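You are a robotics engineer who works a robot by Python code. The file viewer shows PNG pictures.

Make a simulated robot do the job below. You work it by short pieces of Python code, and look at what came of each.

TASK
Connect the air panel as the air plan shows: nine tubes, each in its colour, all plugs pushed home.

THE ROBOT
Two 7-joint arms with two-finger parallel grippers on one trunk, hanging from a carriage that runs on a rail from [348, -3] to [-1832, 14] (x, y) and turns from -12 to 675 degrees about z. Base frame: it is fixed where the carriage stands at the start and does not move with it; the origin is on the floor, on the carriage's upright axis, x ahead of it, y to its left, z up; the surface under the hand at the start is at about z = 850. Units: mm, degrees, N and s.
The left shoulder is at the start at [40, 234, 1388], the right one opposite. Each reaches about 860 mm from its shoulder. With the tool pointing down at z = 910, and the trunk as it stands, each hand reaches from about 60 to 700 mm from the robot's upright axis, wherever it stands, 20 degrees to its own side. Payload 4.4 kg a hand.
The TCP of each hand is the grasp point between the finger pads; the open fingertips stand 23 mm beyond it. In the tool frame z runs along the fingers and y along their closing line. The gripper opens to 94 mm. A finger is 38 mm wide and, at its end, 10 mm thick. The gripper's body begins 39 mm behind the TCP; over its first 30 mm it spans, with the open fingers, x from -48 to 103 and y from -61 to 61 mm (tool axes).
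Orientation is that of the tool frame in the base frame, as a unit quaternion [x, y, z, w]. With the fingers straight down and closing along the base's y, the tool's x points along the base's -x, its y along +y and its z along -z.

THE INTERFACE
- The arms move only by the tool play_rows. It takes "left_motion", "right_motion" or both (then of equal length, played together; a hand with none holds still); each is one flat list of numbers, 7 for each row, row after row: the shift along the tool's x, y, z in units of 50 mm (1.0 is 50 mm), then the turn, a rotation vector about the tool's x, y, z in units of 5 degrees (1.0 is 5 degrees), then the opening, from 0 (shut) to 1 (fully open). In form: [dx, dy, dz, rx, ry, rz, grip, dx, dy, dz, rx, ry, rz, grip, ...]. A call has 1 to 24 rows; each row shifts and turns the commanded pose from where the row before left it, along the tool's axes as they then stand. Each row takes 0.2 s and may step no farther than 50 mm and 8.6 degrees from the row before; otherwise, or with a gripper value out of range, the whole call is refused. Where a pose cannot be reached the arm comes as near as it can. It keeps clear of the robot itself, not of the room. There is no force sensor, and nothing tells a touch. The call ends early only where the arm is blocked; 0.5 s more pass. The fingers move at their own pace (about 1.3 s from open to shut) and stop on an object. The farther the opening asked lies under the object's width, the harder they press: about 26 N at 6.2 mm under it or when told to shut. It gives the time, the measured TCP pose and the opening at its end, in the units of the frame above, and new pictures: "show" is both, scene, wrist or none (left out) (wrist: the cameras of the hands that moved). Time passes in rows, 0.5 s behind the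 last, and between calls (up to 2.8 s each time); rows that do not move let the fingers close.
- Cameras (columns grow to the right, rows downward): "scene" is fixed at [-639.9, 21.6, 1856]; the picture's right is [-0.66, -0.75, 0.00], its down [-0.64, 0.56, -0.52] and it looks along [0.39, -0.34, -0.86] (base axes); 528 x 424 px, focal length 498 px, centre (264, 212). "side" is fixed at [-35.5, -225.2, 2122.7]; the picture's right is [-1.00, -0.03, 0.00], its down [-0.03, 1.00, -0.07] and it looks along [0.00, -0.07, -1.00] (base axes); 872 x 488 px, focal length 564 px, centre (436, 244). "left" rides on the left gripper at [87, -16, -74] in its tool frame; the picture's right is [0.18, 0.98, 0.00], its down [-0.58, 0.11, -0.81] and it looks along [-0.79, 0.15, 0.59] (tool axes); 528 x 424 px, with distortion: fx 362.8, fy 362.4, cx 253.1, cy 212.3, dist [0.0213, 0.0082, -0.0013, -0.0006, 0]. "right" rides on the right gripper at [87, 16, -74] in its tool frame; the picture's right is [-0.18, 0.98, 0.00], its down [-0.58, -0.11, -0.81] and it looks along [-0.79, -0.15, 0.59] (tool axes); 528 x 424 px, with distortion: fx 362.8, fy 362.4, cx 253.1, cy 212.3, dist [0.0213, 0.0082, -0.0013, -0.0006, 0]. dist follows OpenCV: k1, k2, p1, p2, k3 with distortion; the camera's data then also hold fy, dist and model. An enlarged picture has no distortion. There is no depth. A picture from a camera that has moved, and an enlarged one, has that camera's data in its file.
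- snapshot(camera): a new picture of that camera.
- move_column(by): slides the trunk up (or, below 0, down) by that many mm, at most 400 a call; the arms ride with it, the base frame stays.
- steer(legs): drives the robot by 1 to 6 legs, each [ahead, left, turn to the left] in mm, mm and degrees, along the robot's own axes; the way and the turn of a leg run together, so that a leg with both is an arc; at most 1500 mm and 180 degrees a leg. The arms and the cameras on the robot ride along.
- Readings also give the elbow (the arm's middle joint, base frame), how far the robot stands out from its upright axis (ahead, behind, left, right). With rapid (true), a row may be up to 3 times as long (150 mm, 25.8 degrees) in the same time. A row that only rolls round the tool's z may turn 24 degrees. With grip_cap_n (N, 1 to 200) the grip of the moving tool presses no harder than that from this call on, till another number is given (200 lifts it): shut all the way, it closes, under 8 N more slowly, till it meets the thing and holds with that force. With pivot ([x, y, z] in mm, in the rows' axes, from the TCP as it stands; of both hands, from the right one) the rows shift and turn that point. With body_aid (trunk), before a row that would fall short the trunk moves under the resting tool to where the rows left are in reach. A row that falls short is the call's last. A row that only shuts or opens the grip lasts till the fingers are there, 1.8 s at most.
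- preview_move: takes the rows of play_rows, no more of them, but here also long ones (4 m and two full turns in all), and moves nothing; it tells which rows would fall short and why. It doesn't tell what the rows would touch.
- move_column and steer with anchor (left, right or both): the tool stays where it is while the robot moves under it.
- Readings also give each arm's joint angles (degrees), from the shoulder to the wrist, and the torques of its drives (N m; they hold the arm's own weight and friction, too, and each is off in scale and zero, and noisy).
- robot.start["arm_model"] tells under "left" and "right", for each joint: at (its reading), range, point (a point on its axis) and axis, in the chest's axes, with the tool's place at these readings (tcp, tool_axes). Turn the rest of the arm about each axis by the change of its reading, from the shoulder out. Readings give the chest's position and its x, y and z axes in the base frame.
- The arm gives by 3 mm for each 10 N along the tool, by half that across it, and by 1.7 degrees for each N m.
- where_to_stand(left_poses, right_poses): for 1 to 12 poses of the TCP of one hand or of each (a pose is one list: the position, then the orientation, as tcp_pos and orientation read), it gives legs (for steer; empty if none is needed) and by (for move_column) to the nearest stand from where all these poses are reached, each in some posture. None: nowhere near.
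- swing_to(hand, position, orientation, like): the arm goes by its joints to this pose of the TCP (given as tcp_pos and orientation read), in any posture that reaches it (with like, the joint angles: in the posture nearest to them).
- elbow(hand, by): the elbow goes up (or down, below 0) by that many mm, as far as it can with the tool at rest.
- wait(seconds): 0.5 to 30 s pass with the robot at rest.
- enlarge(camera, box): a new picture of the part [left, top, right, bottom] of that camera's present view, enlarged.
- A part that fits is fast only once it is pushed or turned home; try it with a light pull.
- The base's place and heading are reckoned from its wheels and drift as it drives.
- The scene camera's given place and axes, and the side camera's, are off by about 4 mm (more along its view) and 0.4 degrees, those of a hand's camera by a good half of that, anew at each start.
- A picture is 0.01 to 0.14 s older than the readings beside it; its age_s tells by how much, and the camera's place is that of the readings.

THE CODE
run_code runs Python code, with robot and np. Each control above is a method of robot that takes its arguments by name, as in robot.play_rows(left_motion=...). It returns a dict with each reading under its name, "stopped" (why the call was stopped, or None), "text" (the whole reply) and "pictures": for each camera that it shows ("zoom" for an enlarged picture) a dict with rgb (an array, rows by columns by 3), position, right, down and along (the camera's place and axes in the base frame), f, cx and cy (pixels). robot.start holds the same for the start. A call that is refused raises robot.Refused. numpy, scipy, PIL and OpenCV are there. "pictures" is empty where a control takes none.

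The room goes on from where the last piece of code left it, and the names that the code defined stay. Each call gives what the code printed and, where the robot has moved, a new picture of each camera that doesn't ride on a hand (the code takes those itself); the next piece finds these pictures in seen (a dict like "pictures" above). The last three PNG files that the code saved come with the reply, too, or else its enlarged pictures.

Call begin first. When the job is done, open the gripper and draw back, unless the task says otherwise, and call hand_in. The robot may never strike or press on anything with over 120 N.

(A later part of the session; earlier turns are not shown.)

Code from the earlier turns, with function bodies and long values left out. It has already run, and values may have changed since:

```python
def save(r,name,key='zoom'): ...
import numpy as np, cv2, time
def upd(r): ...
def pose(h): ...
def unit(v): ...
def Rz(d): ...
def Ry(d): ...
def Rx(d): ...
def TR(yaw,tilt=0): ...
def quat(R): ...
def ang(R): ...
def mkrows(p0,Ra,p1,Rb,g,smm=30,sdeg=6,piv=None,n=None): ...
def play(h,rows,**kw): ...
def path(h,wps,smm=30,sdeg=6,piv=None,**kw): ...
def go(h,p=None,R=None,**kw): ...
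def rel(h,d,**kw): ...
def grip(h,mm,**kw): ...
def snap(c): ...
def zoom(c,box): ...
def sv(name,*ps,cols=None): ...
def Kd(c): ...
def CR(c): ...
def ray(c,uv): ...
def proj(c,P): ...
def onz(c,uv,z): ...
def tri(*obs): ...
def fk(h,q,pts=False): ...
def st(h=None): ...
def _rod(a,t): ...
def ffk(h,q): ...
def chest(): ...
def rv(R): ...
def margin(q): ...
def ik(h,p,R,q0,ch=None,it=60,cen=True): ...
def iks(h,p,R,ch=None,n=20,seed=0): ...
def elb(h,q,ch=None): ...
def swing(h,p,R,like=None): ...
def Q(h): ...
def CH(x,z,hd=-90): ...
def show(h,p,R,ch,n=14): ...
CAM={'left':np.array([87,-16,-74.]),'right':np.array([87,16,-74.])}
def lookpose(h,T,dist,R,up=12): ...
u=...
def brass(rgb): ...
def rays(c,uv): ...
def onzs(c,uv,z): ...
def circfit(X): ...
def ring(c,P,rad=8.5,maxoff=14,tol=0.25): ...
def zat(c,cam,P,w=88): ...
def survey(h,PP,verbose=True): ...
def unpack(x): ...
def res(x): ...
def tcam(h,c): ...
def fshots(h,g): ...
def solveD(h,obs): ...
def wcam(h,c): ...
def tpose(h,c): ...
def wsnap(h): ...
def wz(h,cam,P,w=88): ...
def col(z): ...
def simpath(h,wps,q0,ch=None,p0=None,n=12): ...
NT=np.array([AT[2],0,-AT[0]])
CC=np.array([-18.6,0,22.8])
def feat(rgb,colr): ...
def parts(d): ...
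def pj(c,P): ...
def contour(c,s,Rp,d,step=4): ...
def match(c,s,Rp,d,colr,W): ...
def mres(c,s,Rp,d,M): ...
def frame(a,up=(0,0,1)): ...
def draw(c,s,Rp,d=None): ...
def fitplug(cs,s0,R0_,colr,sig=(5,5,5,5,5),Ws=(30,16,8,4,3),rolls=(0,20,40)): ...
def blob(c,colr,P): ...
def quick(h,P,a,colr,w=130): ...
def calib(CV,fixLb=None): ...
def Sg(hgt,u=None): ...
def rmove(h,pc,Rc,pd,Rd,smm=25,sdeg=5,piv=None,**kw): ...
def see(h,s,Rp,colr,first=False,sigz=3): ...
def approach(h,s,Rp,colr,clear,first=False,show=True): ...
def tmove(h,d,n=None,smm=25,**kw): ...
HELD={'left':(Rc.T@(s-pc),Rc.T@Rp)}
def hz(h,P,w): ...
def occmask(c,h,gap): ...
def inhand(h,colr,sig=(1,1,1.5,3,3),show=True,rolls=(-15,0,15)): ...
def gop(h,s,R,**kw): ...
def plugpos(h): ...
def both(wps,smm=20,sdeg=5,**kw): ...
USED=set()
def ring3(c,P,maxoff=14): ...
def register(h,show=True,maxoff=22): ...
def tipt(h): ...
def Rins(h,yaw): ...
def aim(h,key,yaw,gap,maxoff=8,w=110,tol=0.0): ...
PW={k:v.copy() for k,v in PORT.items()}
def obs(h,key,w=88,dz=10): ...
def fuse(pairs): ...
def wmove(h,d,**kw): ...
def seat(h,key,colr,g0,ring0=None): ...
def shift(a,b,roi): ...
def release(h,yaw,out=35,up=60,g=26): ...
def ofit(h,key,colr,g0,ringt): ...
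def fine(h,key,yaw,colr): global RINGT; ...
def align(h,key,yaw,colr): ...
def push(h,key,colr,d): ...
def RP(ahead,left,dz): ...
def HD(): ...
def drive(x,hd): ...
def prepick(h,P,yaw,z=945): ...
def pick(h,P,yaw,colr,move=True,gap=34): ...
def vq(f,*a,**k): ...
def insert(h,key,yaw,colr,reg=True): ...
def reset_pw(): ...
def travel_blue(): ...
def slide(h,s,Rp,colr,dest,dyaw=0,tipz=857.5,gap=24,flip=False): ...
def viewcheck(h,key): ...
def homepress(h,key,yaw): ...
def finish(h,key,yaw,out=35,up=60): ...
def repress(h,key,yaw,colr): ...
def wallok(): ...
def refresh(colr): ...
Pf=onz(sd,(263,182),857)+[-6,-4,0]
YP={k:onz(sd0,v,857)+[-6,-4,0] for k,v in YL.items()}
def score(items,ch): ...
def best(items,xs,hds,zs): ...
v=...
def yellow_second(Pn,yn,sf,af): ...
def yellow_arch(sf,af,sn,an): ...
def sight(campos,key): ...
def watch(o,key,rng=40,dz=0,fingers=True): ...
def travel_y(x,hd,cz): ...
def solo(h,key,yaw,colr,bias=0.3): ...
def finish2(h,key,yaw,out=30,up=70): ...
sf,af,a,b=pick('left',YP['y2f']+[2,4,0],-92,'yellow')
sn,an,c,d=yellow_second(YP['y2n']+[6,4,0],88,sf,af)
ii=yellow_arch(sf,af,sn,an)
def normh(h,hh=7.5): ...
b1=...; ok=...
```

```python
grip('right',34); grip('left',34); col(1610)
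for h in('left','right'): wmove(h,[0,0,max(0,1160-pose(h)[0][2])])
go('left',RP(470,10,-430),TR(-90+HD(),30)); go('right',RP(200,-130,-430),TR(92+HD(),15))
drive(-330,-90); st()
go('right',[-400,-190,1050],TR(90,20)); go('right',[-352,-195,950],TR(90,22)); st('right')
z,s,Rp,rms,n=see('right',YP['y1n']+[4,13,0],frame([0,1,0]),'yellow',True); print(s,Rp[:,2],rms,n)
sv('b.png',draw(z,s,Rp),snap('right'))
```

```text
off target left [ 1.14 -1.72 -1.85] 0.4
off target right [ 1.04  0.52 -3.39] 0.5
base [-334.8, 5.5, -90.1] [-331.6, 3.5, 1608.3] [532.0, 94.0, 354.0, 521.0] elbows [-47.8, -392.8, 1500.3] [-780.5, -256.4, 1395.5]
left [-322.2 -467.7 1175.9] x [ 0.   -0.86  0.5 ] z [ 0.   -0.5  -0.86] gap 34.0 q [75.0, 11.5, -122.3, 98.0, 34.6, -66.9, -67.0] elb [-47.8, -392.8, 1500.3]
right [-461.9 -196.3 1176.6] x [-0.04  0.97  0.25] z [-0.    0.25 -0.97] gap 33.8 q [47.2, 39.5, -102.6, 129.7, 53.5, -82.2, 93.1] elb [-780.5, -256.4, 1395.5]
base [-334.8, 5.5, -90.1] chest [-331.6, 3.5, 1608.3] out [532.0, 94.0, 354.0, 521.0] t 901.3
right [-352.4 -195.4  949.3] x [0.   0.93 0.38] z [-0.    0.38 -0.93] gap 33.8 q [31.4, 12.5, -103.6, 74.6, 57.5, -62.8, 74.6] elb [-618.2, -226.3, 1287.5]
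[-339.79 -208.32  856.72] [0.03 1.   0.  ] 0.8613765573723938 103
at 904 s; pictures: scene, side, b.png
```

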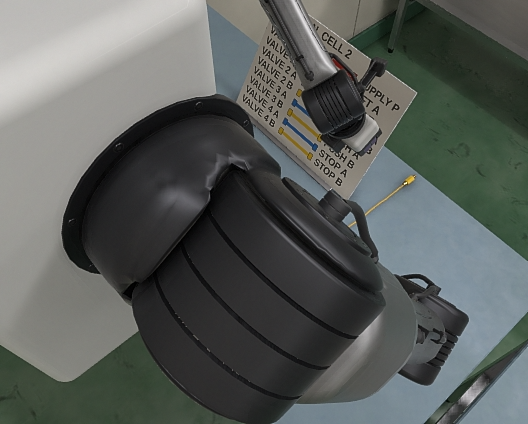

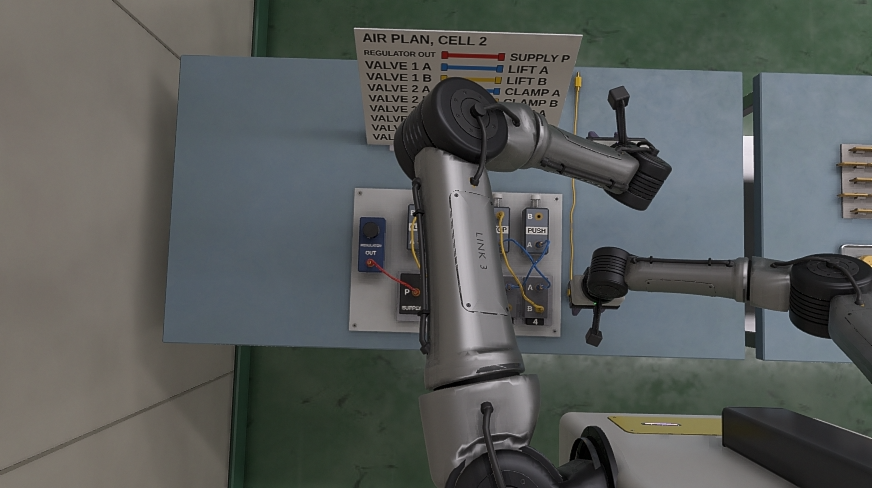

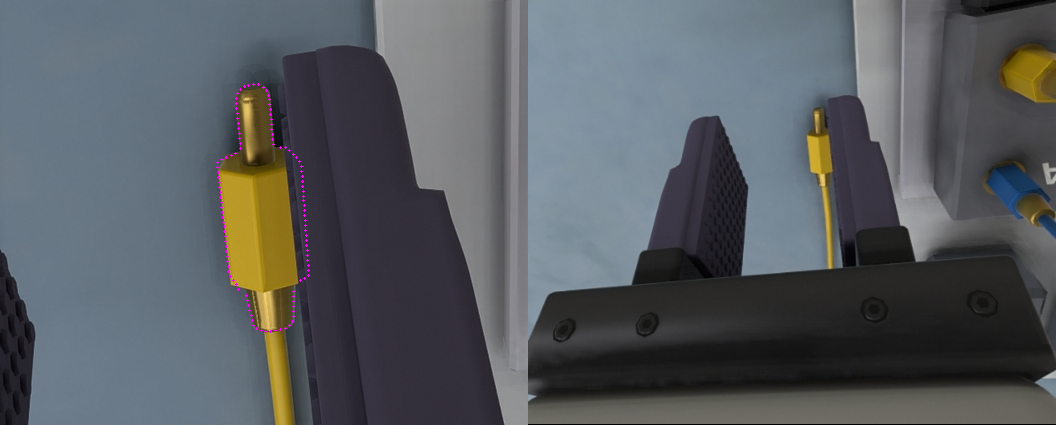

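```python
slide('right',s,Rp,'yellow',[-470,-135],dyaw=14,tipz=857,gap=23)
go('right',[-520,-190,1000],TR(95,15))
sd=snap('side'); sv('b.png',zat('side',sd,[-400,-560,857],150))
```

```text
off target right [2.17 1.62 1.2 ] 0.2
[-340.35 -208.86  856.58] 0.6217554980246242 181 [ 0.06 -2.52 59.78]
[-339.36 -207.24  856.53] 0.8929788091139373 174 [ 0.26  0.97 38.63]
[-341.1, -220.3, 879.4] 14.0
13.9
at 916 s; pictures: scene, side, a.png, b.png
```

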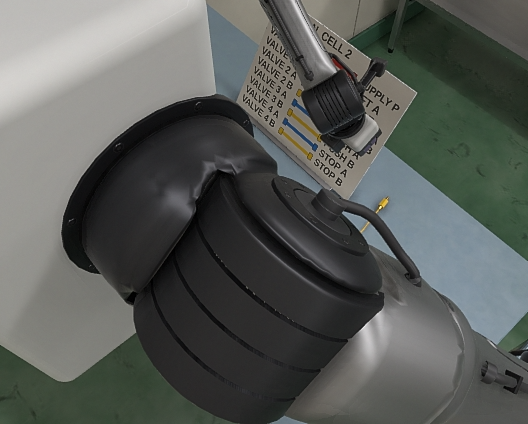

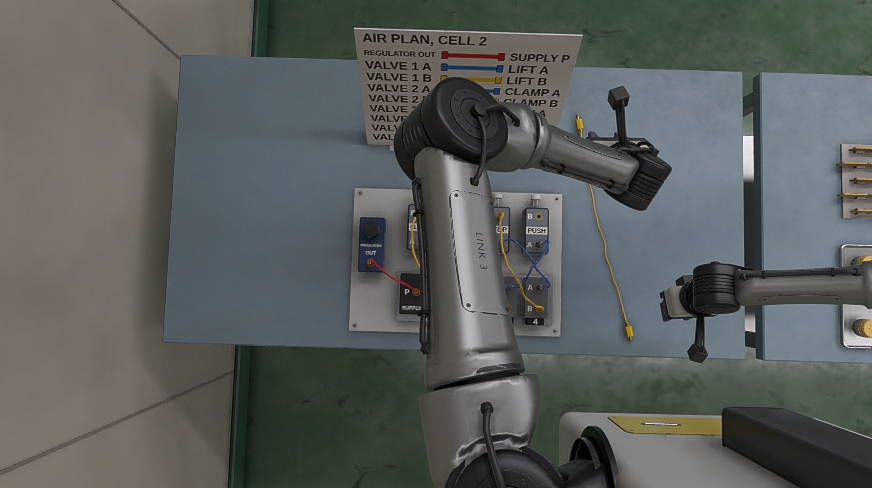

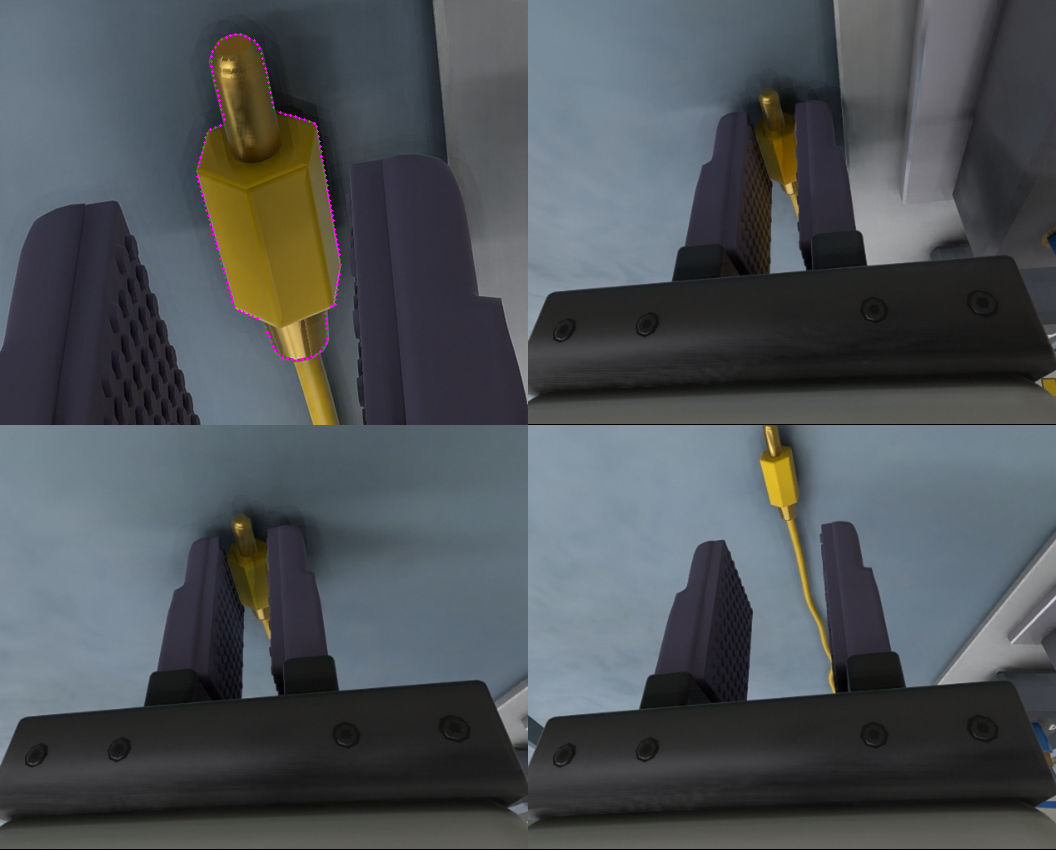

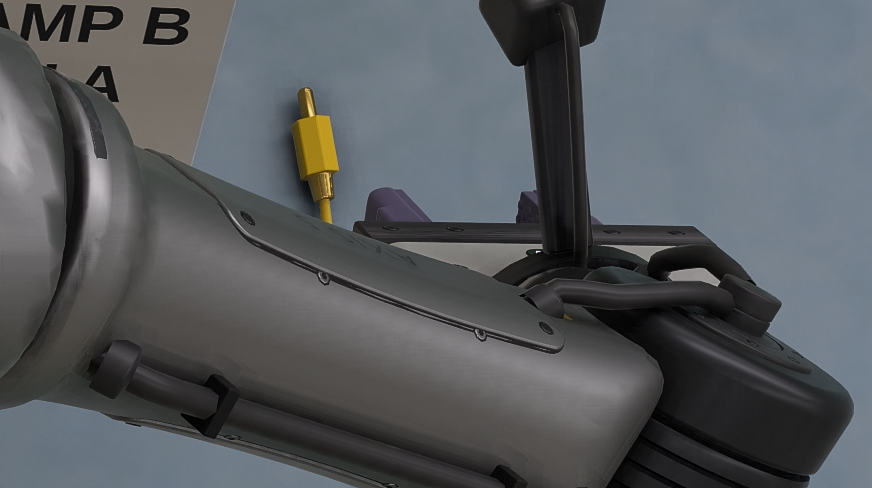

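```python
go('right',[-472,-130,945],TR(103,18))
z,s,Rp,rms,n=see('right',np.array([-473,-124,857.]),frame(Rz(103)[:,0]),'yellow',True); print(s,Rp[:,2],rms,n)
slide('right',s,Rp,'yellow',[-610,-135],dyaw=12,tipz=854,gap=30)
wmove('right',[-20,-40,120]); drive(-520,-90)
sd=snap('side'); sv('b.png',zat('side',sd,[-420,-520,857],170))
```

```text
off target right [0.3 4.7 1. ] 0.3
[-472.15 -124.13  856.35] [-0.24  0.97  0.01] 0.3869654689010292 142
[-472.44 -123.29  856.53] 0.5660485600339397 184 [ 0.76  0.87 58.67]
[-471.68 -124.5   856.58] 0.6832593118822703 191 [ 1.49  1.49 37.35]
[-469.6, -134.1, 877.1] 14.0
14.0
base [-511.9, 4.1, -89.9] [-514.0, 5.0, 1608.2] [532.0, 94.0, 354.0, 621.0] elbows [-230.8, -390.7, 1497.0] [-1056.7, -177.6, 1445.6]
at 930 s; pictures: scene, side, a.png, b.png
```

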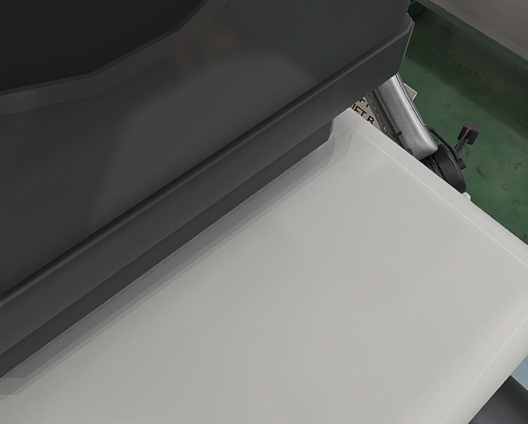

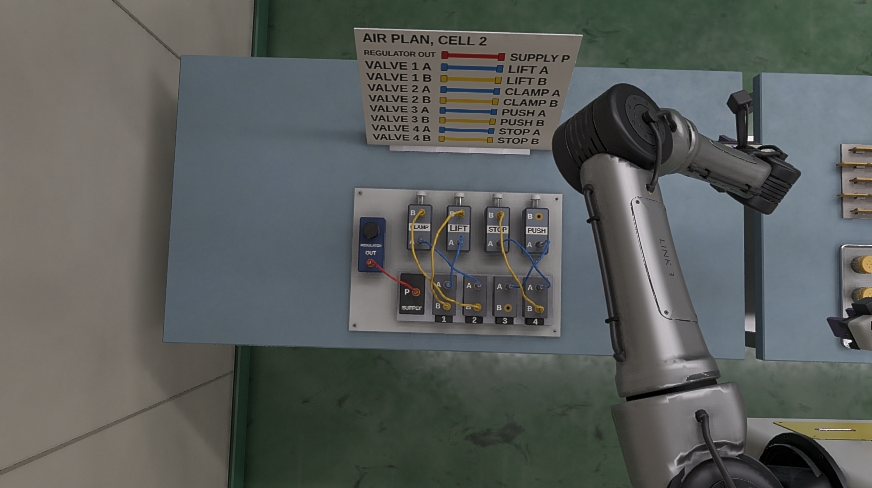

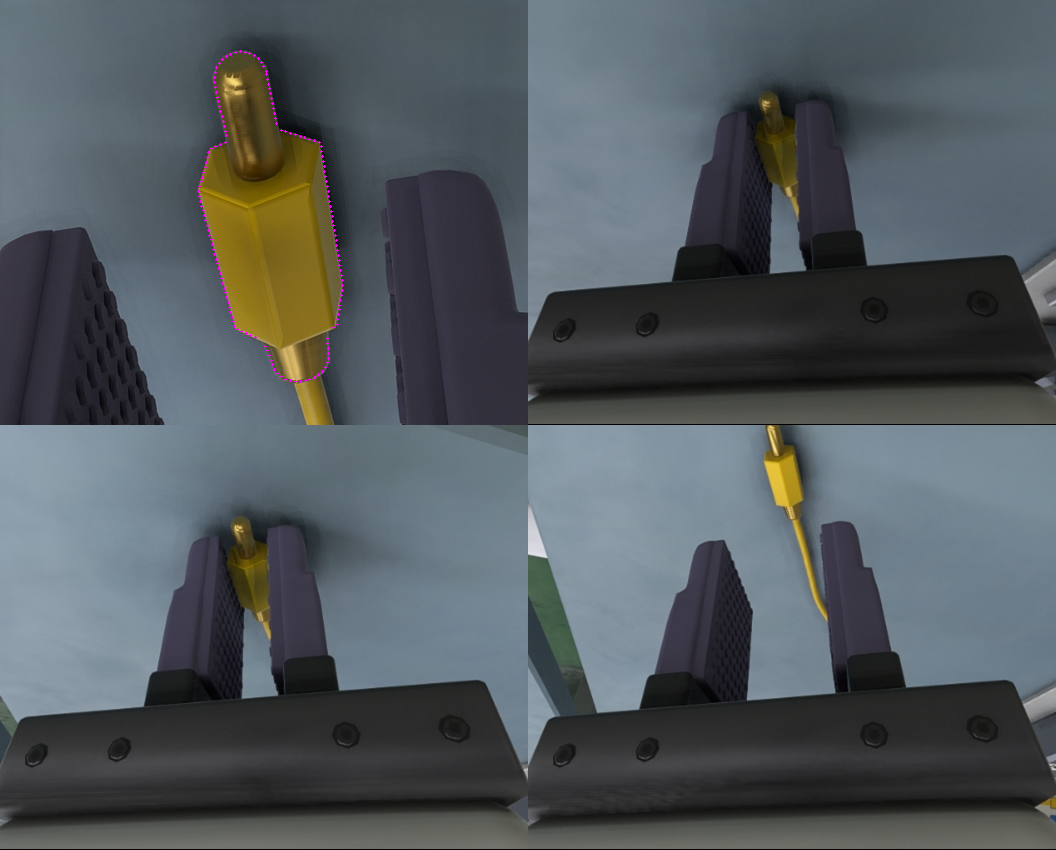

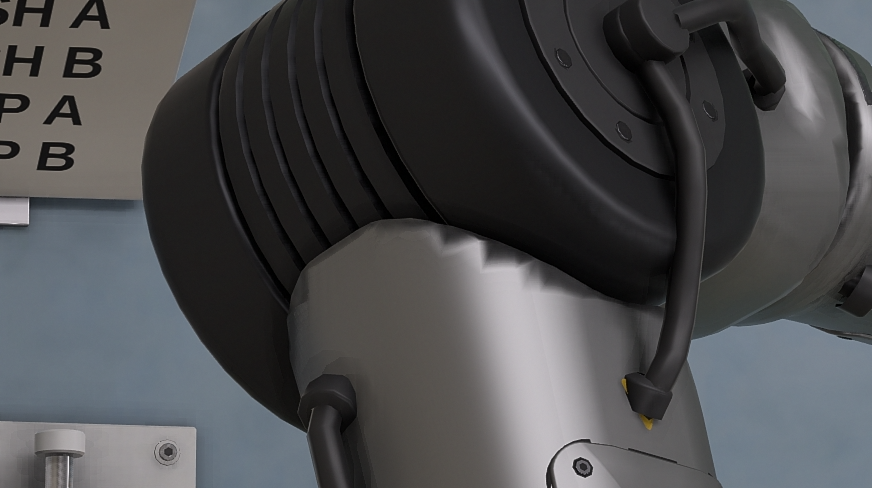

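```python
go('right',[-690,-210,1170],TR(105,15)); col(1440)
go('left',[-420,-510,985],TR(-68,55)); st()
v=wsnap('left'); u=blob(v,'yellow',np.array([-385,-555,857.])); Pf=onz(v,u,857); print(u,Pf)
z,s,Rp,rms,n=see('left',Pf+Rz(-68)[:,0]*11,frame(Rz(-68)[:,0]),'yellow',True); print(s,Rp[:,2],rms,n)
sv('a.png',v,draw(z,s,Rp))
```

```text
off target right [-1.1  1.6  2.2] 0.4
off target left [1.4 1.6 3. ] 0.2
left [-418.6 -508.4  988. ] x [ 0.21 -0.53  0.82] z [ 0.31 -0.76 -0.57] gap 34.0 q [68.6, 13.5, -125.3, 90.9, 14.8, -86.3, -46.3] elb [-215.3, -371.5, 1285.3]
right [-691.5 -207.9 1003.1] x [-0.25  0.93  0.25] z [-0.07  0.25 -0.97] gap 29.8 q [56.5, 43.9, -112.7, 129.6, 55.3, -77.0, 79.6] elb [-986.4, -272.0, 1267.3]
base [-512.6, -0.6, -90.1] chest [-513.9, 4.5, 1439.6] out [551.0, 94.0, 374.0, 550.0] t 935.8
Traceback (most recent call last):
  File "code90", line 3, in <module>
    v=wsnap('left'); u=blob(v,'yellow',np.array([-385,-555,857.])); Pf=onz(v,u,857); print(u,Pf)
                                                                       ~~~^^^^^^^^^
cv2.error: OpenCV(4.12.0) /io/opencv/modules/calib3d/src/undistort.dispatch.cpp:538: error: (-215:Assertion failed) npoints >= 0 && src.isContinuous() && (depth == CV_32F || depth == CV_64F) in function 'undistortPoints'
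at 936 s; pictures: scene, side
```

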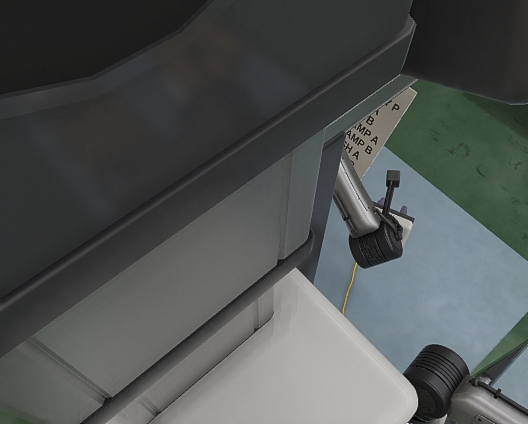

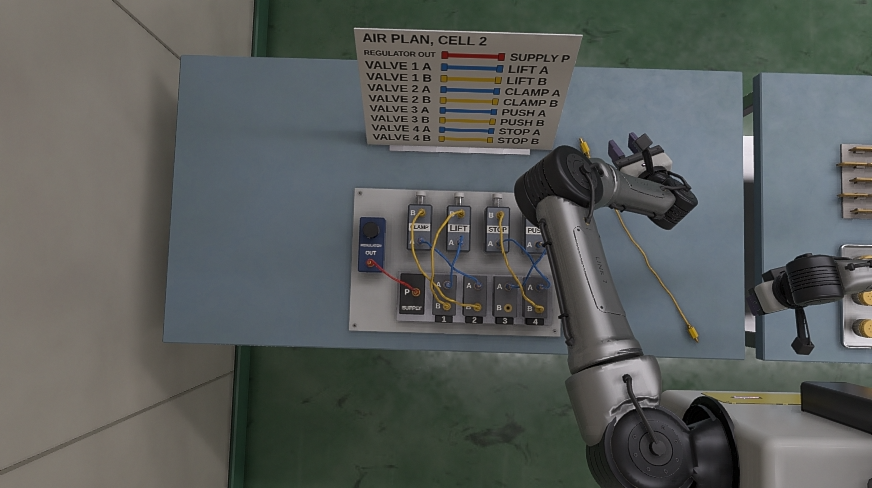

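```python
sd=snap('side'); Pf=onz(sd,(585,147),857)+[-3,-1,0]; Pn=onz(sd,(694,333),857)+[0,-1,0]; print(Pf,Pn)
go('left',*prepick('left',Pf,-68,945),smm=25,sdeg=5); st('left')
sf,af,a,b=pick('left',Pf,-68,'yellow',move=False)
yf=np.degrees(np.arctan2(af[1],af[0]))
wmove('left',[0,0,8]); gop('left',sf-af*17+[-25,-8,30],TR(yf,30),smm=15,sdeg=4); st('left')
sn,an,c,d=pick('right',Pn,116,'yellow')
sv('a.png',a,b,c,d)
```

```text
[-369.32 -545.95  857.  ] [-612.26 -132.45  857.  ]
left [-378.2 -529.1  944.6] x [ 0.19 -0.45  0.87] z [ 0.33 -0.81 -0.48] gap 34.0 q [62.9, 15.0, -126.5, 80.8, 5.3, -81.9, -44.1] elb [-209.2, -356.4, 1256.7]
left plug [-365.77 -555.91  856.25] yaw -64.2 | u 17.1 y -2.4 h -59.9 a_t [ 0.48 -0.06  0.87] rms 0.22 n 143
   u 20.7 y -0.0 h 4.4 side -0.0
   u 19.6 y 0.4 h 6.3 side -0.0
left held u 19.9 y 0.2 h 6.3 phi 29.0 side -0.0 tip [ 2.98  0.24 48.75] roll -2 rms 0.47 n 120
   gap 13.4 tcp [-377.9, -527.9, 877.9] elbow [-241.6, -326.5, 1203.3]
off target left [ 2.22 -0.21  1.54] 0.5
left [-402.9 -533.5  923.1] x [ 0.38 -0.78  0.49] z [ 0.21 -0.45 -0.87] gap 13.4 q [62.3, 16.9, -113.8, 76.4, 33.9, -63.8, -64.5] elb [-198.6, -356.1, 1259.9]
right plug [-622.07 -116.25  856.31] yaw 121.9 | u 27.0 y -2.4 h -62.6 a_t [ 0.47 -0.11  0.87] rms 0.28 n 140
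   u 19.8 y -0.7 h 4.5 side 0.0
   u 19.9 y -0.3 h 6.0 side -0.0
right held u 19.8 y -0.2 h 6.2 phi 28.7 side -0.1 tip [ 2.77 -0.23 48.77] roll 3 rms 0.61 n 118
   gap 13.2 tcp [-606.4, -142.1, 877.9] elbow [-792.0, -274.0, 1151.9]
at 951 s; pictures: scene, side, a.png
```

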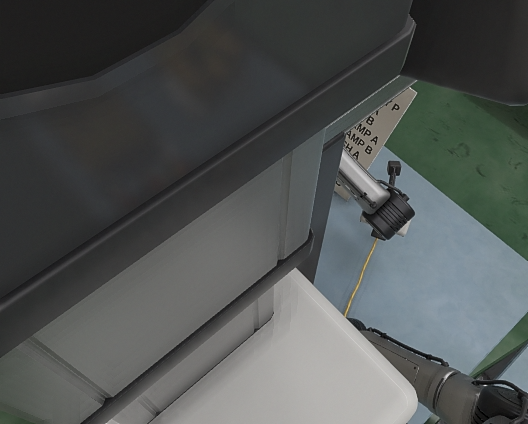

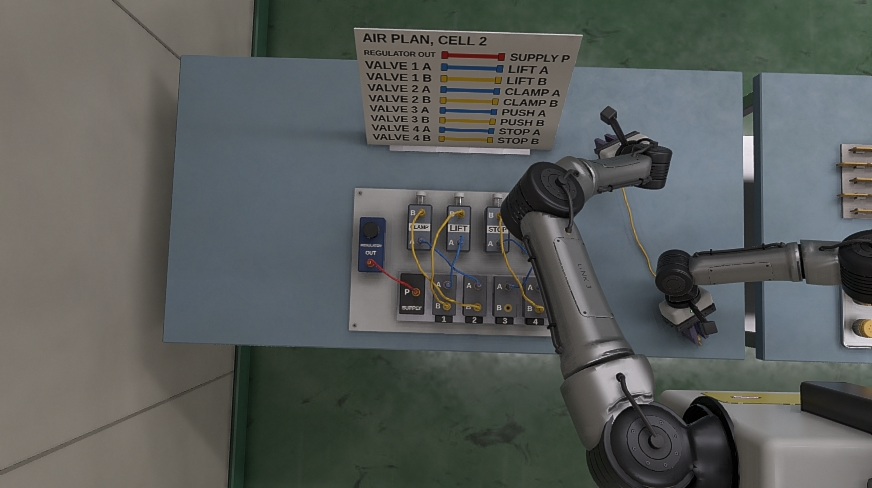

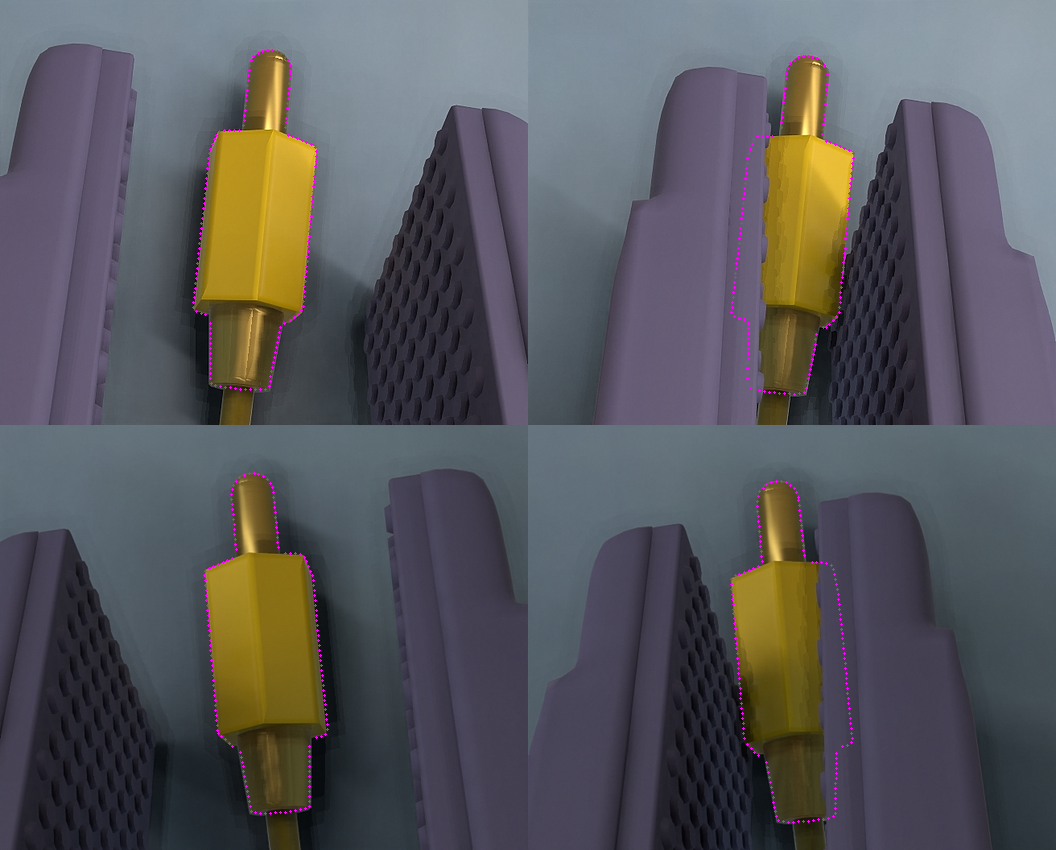

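```python
ii=yellow_arch(sf+[-30,-8,0],af,sn,an)
for h in HELD: normh(h)
drive(-205,-103); reset_pw()
both([{'left':(PW['PUSHB']+[0,-15,215],TR(-97,-29.5)),'right':(PW['3B']+[0,12,215],TR(88,-29.5))}]); st()
col(1520)
both([{'left':(PW['PUSHB']+[0,-10,70],TR(-97,-29.5)),'right':(PW['3B']+[0,10,75],TR(88,-29.5))}])
sv('a.png',*ii,viewcheck('left','PUSHB'),viewcheck('right','3B'))
```

```text
left held u 19.7 y -0.1 h 6.7 phi 30.6 side -0.3 tip [ 3.58 -0.13 48.2 ] roll -1 rms 0.45 n 116
right held u 19.6 y 0.0 h 6.6 phi 29.7 side -0.1 tip [ 3.24  0.02 48.21] roll 1 rms 0.56 n 119
base [-204.4, 7.7, -103.1] [-205.1, 1.2, 1610.0] [597.0, 94.0, 325.0, 403.0] elbows [-45.4, -415.8, 1432.0] [-585.4, -182.0, 1325.0]
left [-263.2 -420.3 1144.2] x [-0.11 -0.86 -0.5 ] z [ 0.06  0.49 -0.87] gap 13.4 q [62.0, 15.5, -102.2, 74.4, 96.4, -76.3, -116.7] elb [8.8, -420.0, 1431.6]
right [-193.7 -146.6 1144.8] x [ 0.03  0.87 -0.5 ] z [-0.02 -0.5  -0.87] gap 13.2 q [35.4, 5.4, -120.5, 117.3, -0.3, -105.0, 110.9] elb [-496.4, -182.5, 1294.0]
base [-204.5, 7.7, -103.1] chest [-205.3, 1.2, 1610.3] out [569.0, 94.0, 382.0, 322.0] t 965.4
at 969 s; pictures: scene, side, a.png
```

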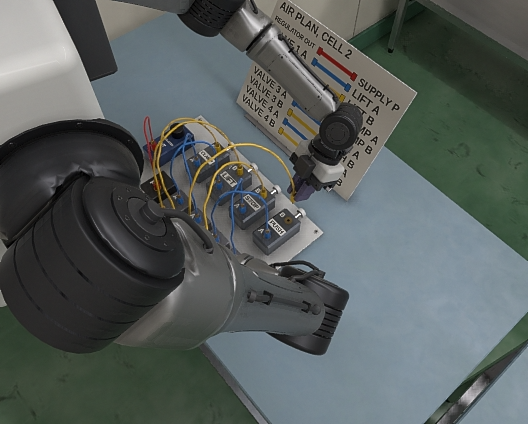

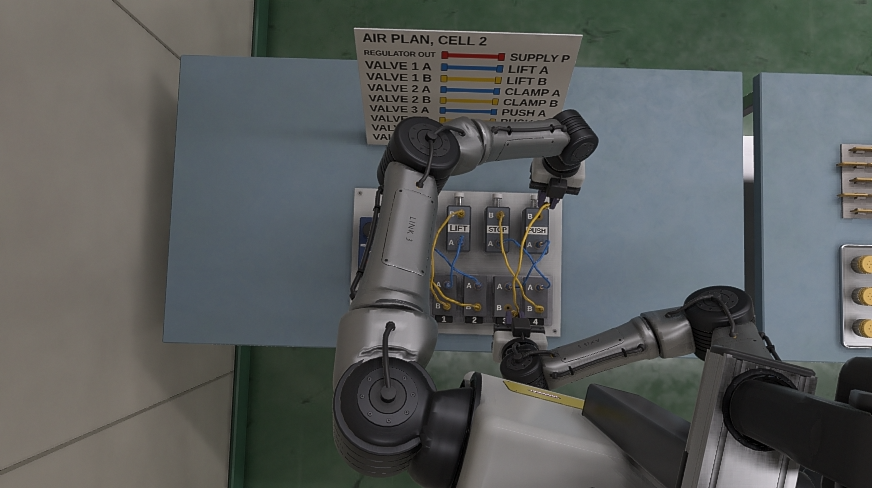

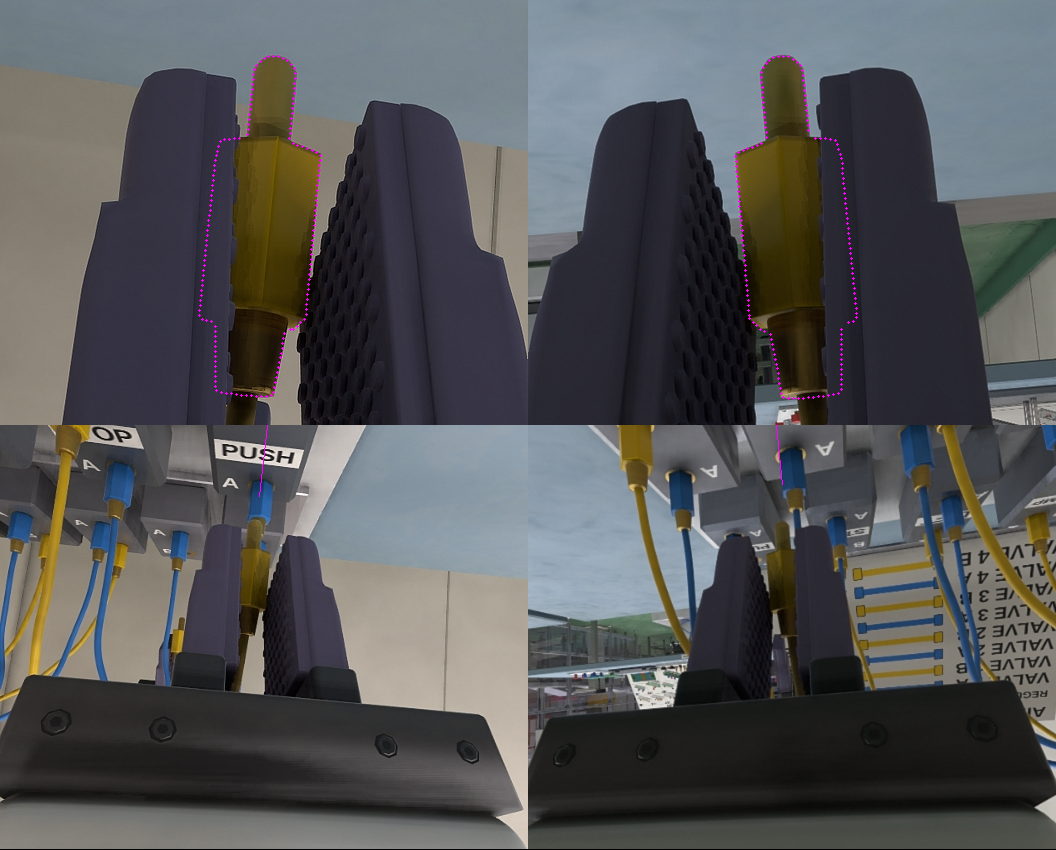

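```python
ok=solo('left','PUSHB',-97,'yellow'); print(ok)
if ok:
    b1=finish2('left','PUSHB',-97)
    ok=solo('right','3B',88,'yellow'); print(ok)
    if ok:
        b2=finish2('right','3B',88); sv('b.png',b1,b2)
```

```text
register: only ['PUSHB']
left PUSHB ring-tip: toward cam -4.0 side -2.6 down 25.1 | ring z 898.6 r 8.40 arc 1.00 tilt 0.1
  left PUSHB ring-tip: toward cam -1.0 side 2.3 down 9.9 | ring z 898.4 r 8.36 arc 1.00 tilt 0.1
  left PUSHB ring-tip: toward cam 0.1 side -0.8 down 3.8 | ring z 897.7 r 8.27 arc 0.92 tilt 0.0
  left PUSHB ring-tip: toward cam -1.0 side -0.3 down 2.6 | ring z 898.1 r 8.33 arc 0.89 tilt 0.1
  left PUSHB ring-tip: toward cam 0.9 side 0.3 down 2.6 | ring z 898.4 r 8.37 arc 0.92 tilt 0.0
  left PUSHB ring-tip: toward cam -0.5 side -0.2 down 1.4 | ring z 898.8 r 8.42 arc 0.89 tilt 0.1
  left PUSHB ring-tip: toward cam -0.5 side -0.0 down -4.1 | ring z 898.7 r 8.40 arc 0.64 tilt 0.3
  tcp depth 3.1
  depth by tcp: pushed 16.1 pulled 13.1 z 925.2 [12.84, -2.67, 3.7, 0.96] [19.32, -2.7, 7.42, 4.43]
True
  press PUSHB 14.2 929.2 929.1
off target left [ 1.06 -2.42  0.1 ] 0.0
off target right [ 0.37 -1.24  2.84] 0.3
register: only ['3B']
right 3B ring-tip: toward cam 0.9 side 1.4 down 25.8 | ring z 898.3 r 8.38 arc 1.00 tilt 0.2
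  right 3B ring-tip: toward cam -0.8 side 1.2 down 9.5 | ring z 897.9 r 8.31 arc 0.99 tilt 0.3
  right 3B ring-tip: toward cam 0.7 side -0.8 down 4.3 | ring z 897.4 r 8.24 arc 0.92 tilt 0.3
  right 3B ring-tip: toward cam 0.1 side -0.2 down 2.1 | ring z 898.5 r 8.38 arc 0.90 tilt 0.3
  right 3B ring-tip: toward cam 0.6 side -0.6 down -4.7 | ring z 899.3 r 8.48 arc 0.64 tilt 0.3
  tcp depth 3.6
  depth by tcp: pushed 12.3 pulled 12.1 z 928.7 [2.29, -2.5, 0.33, 1.97] [4.77, -7.35, 3.23, 8.88]
True
  press 3B 13.5 929.6 928.8
off target right [ 0.85  1.42 -3.2 ] 0.2
at 1000 s; pictures: scene, side, a.png, b.png
```

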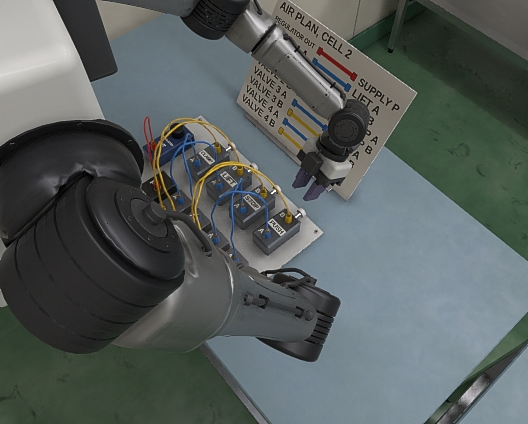

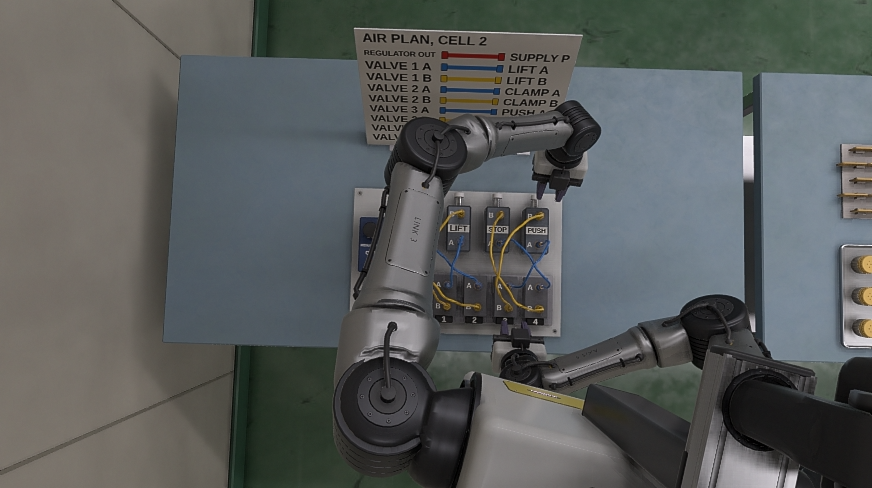

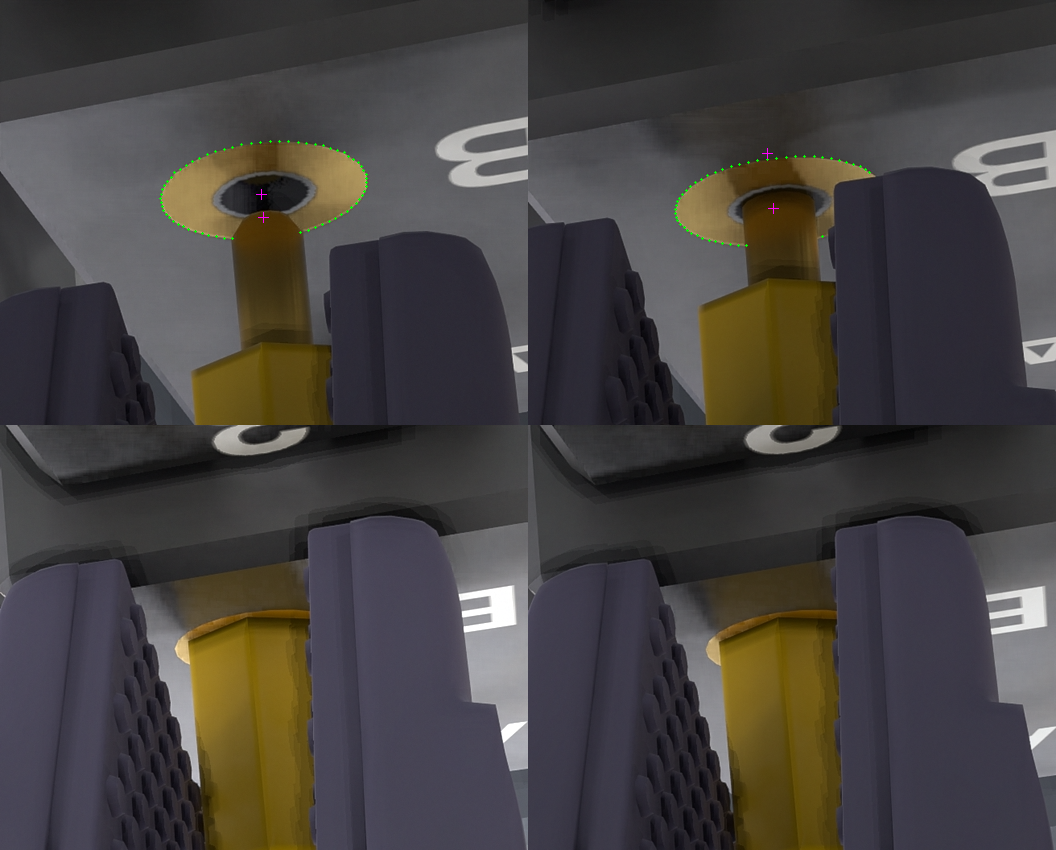

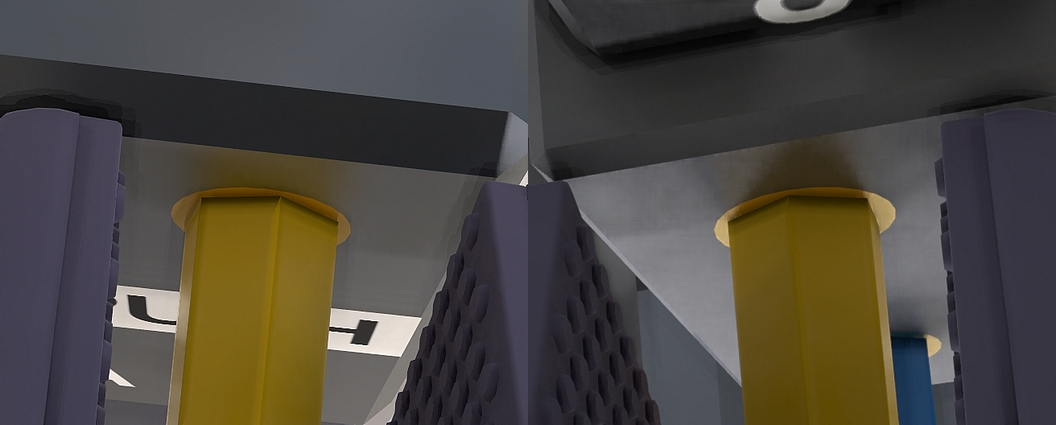

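```python
grip('left',94); grip('right',94)
wmove('left',[0,-10,30]); wmove('right',[0,10,20])
TILE={}
def inspect(h,keys):
    v=wsnap(h)
    for k in keys:
        u=proj(v,PW[k]+[0,0,10])
        if not(10<u[0]<518 and 10<u[1]<245): print('out of view',k,u); continue
        d=np.linalg.norm(PW[k]-v['position']); z=wz(h,v,PW[k]+[0,0,12],max(88,362*70/d)); u=proj(z,PW[k]+[0,0,12]); s=int(z['f']/((PW[k]-z['position'])@z['along'])*24)
        pad=cv2.copyMakeBorder(z['rgb'],300,300,300,300,cv2.BORDER_CONSTANT); x,y=int(u[0])+300,int(u[1])+300
        im=np.ascontiguousarray(cv2.resize(pad[y-s:y+s,x-s:x+s],(230,230))[::-1,::-1]); cv2.putText(im,k,(4,18),0,0.6,(255,255,255),2); TILE[k]=im
inspect('left',['PUSHB','STOPB','STOPA']); inspect('right',['3B','4B','4A','2B','2A'])
wmove('left',[50,0,0]); wmove('right',[40,0,0])
inspect('left',['PUSHA']); inspect('right',['3A'])
drive(-40,-103)
inspect('left',['LIFTB','CLAMPB','CLAMPA','LIFTA']); inspect('right',['1B','1A','P','REG'])
sv('a.png',*[TILE[k] for k in PW if k in TILE],cols=6); st()
```

```text
out of view PUSHB [263.35 -14.76]
out of view STOPB [ 95.13 -37.09]
out of view 3B [254.07   8.83]
out of view 2B [387.78 -21.75]
base [-47.0, 0.5, -103.3] [-45.9, 0.4, 1520.5] [576.0, 94.0, 410.0, 304.0] elbows [195.5, -418.8, 1331.6] [-298.5, -159.7, 1185.6]
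out of view LIFTB [332.76  -7.59]
out of view CLAMPB [167.42 -28.47]
left [ -56.6 -438.6 1028.1] x [-0.11 -0.86 -0.49] z [ 0.06  0.49 -0.87] gap 94.0 q [60.2, 19.7, -102.4, 72.5, 95.4, -75.7, -122.8] elb [195.5, -418.8, 1331.6]
right [   3.6 -125.1 1019. ] x [ 0.03  0.87 -0.49] z [-0.02 -0.49 -0.87] gap 94.1 q [29.9, 0.5, -121.8, 107.6, -2.1, -101.8, 111.7] elb [-298.5, -159.7, 1185.6]
base [-47.0, 0.5, -103.3] chest [-45.9, 0.4, 1520.5] out [576.0, 94.0, 410.0, 304.0] t 1008.1
at 1008 s; pictures: scene, side, a.png
```

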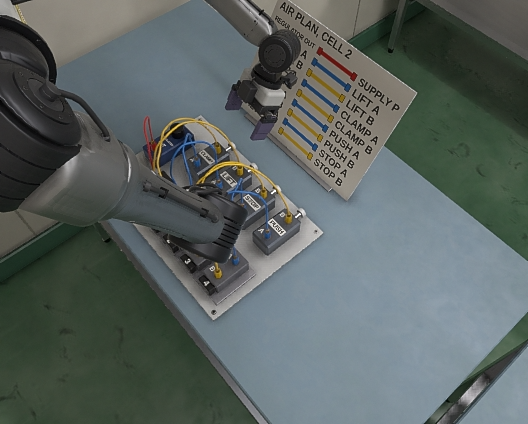

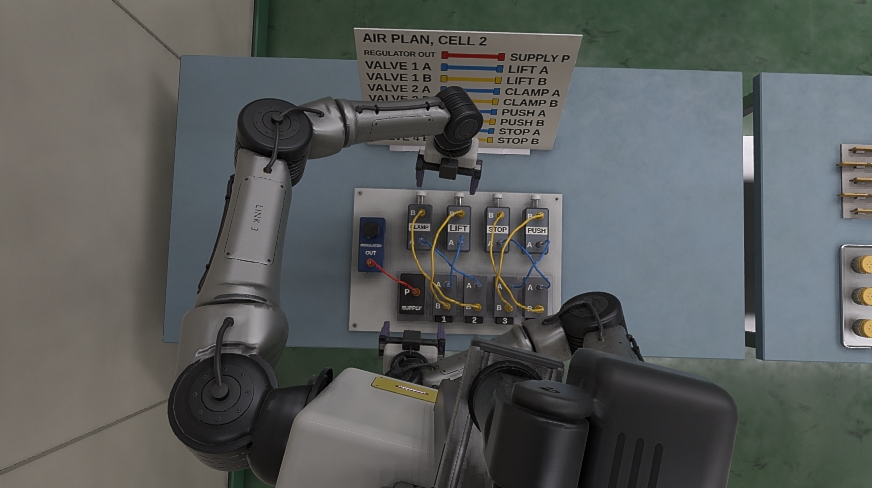

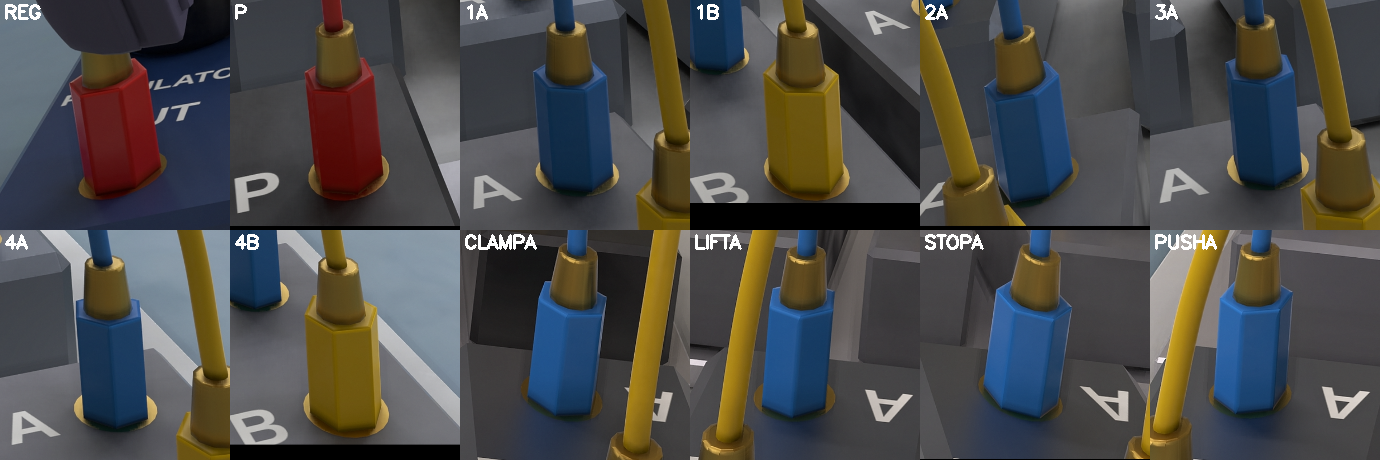

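```python
TILE={}
col(1570)
go('left',pose('left')[0]+[0,-12,0],TR(-97,-10)); go('right',pose('right')[0]+[-15,8,0],TR(92,-10))
inspect('left',['LIFTB','CLAMPB']); inspect('right',['2B'])
drive(-215,-103)
inspect('left',['STOPB','PUSHB']); inspect('right',['3B'])
sv('a.png',*[TILE[k] for k in PW if k in TILE],cols=6)
col(1630)
for h in('left','right'): wmove(h,[0,0,max(0,1180-pose(h)[0][2])])
go('left',RP(430,10,-430),TR(-90+HD(),20)); go('right',RP(200,-130,-430),TR(92+HD(),10))
drive(-700,-90); st(); upd(robot.wait(seconds=3))
sv('b.png',zoom('side',[340,180,580,345]))
```

```text
base [-213.9, 4.2, -102.9] [-214.2, 1.2, 1569.0] [568.0, 94.0, 432.0, 316.0] elbows [53.7, -418.0, 1397.4] [-497.4, -165.1, 1242.8]
off target right [ 1.79  0.87 -2.37] 0.3
base [-696.3, 5.3, -91.0] [-696.8, 5.8, 1627.9] [511.0, 94.0, 378.0, 520.0] elbows [-393.6, -374.7, 1478.1] [-1151.8, -230.8, 1399.9]
left [-695.1 -425.2 1200.5] x [-0.02 -0.94  0.34] z [-0.   -0.34 -0.94] gap 94.0 q [67.1, 16.2, -110.8, 102.2, 40.4, -73.3, -78.1] elb [-393.6, -374.7, 1478.1]
right [-828.1 -189.7 1199.3] x [-0.02  0.98  0.18] z [-0.    0.18 -0.98] gap 94.1 q [42.4, 39.7, -98.9, 131.7, 46.6, -86.6, 94.0] elb [-1151.8, -230.8, 1399.9]
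base [-696.3, 5.3, -91.0] chest [-696.8, 5.8, 1627.9] out [511.0, 94.0, 378.0, 520.0] t 1025.8
at 1029 s; pictures: scene, side, a.png, b.png
```

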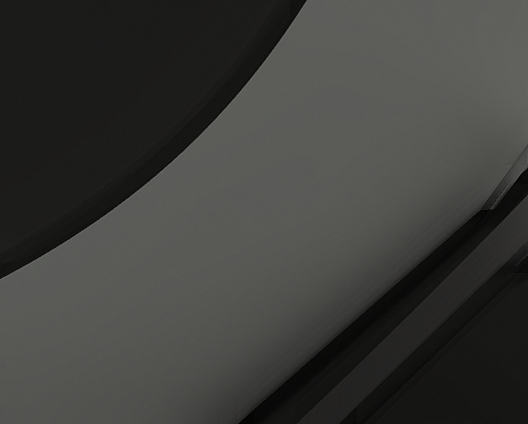

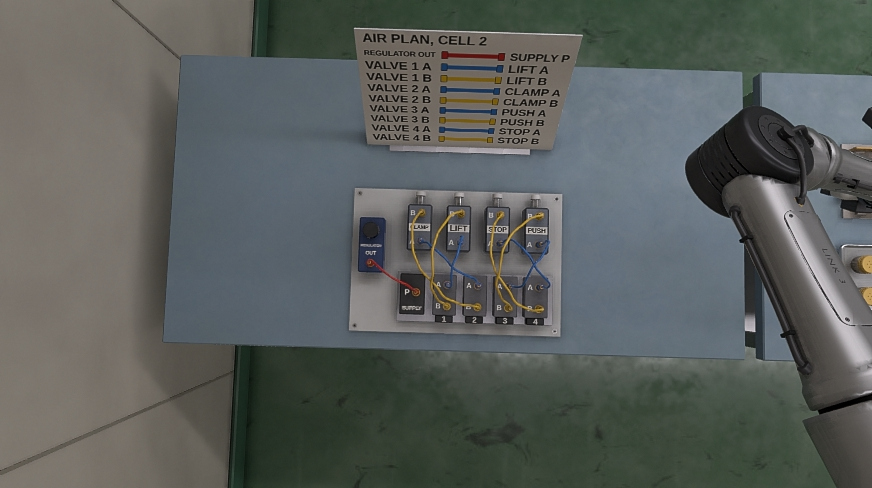

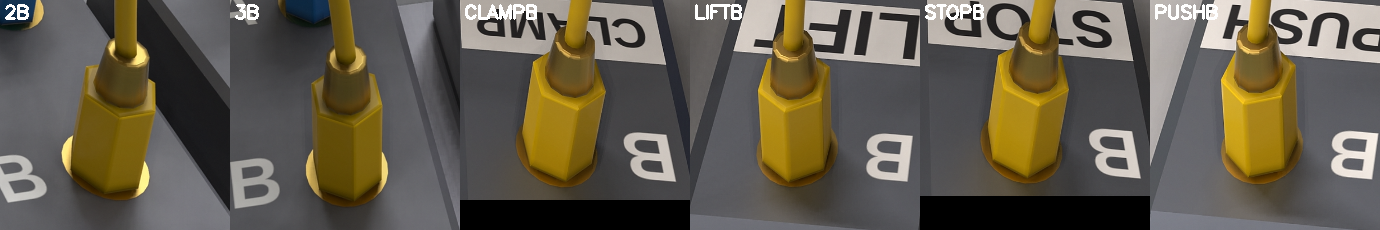

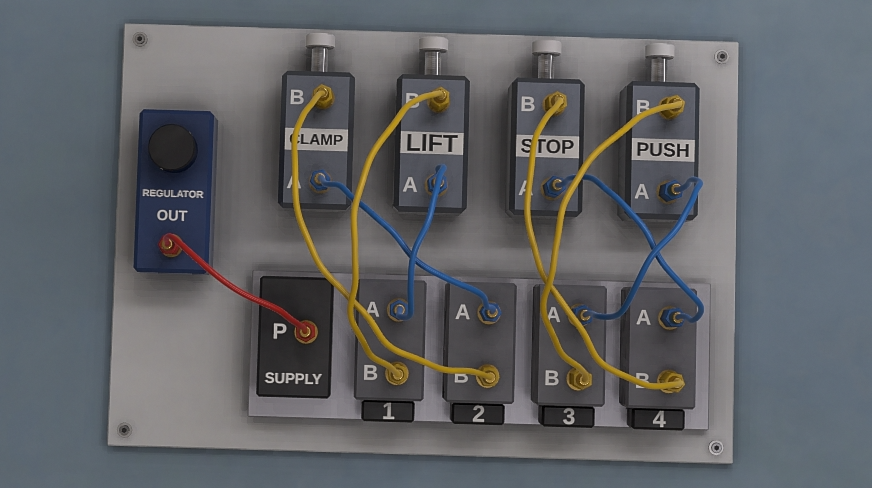

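Request:
hand_in()

```text
Handed in.
```

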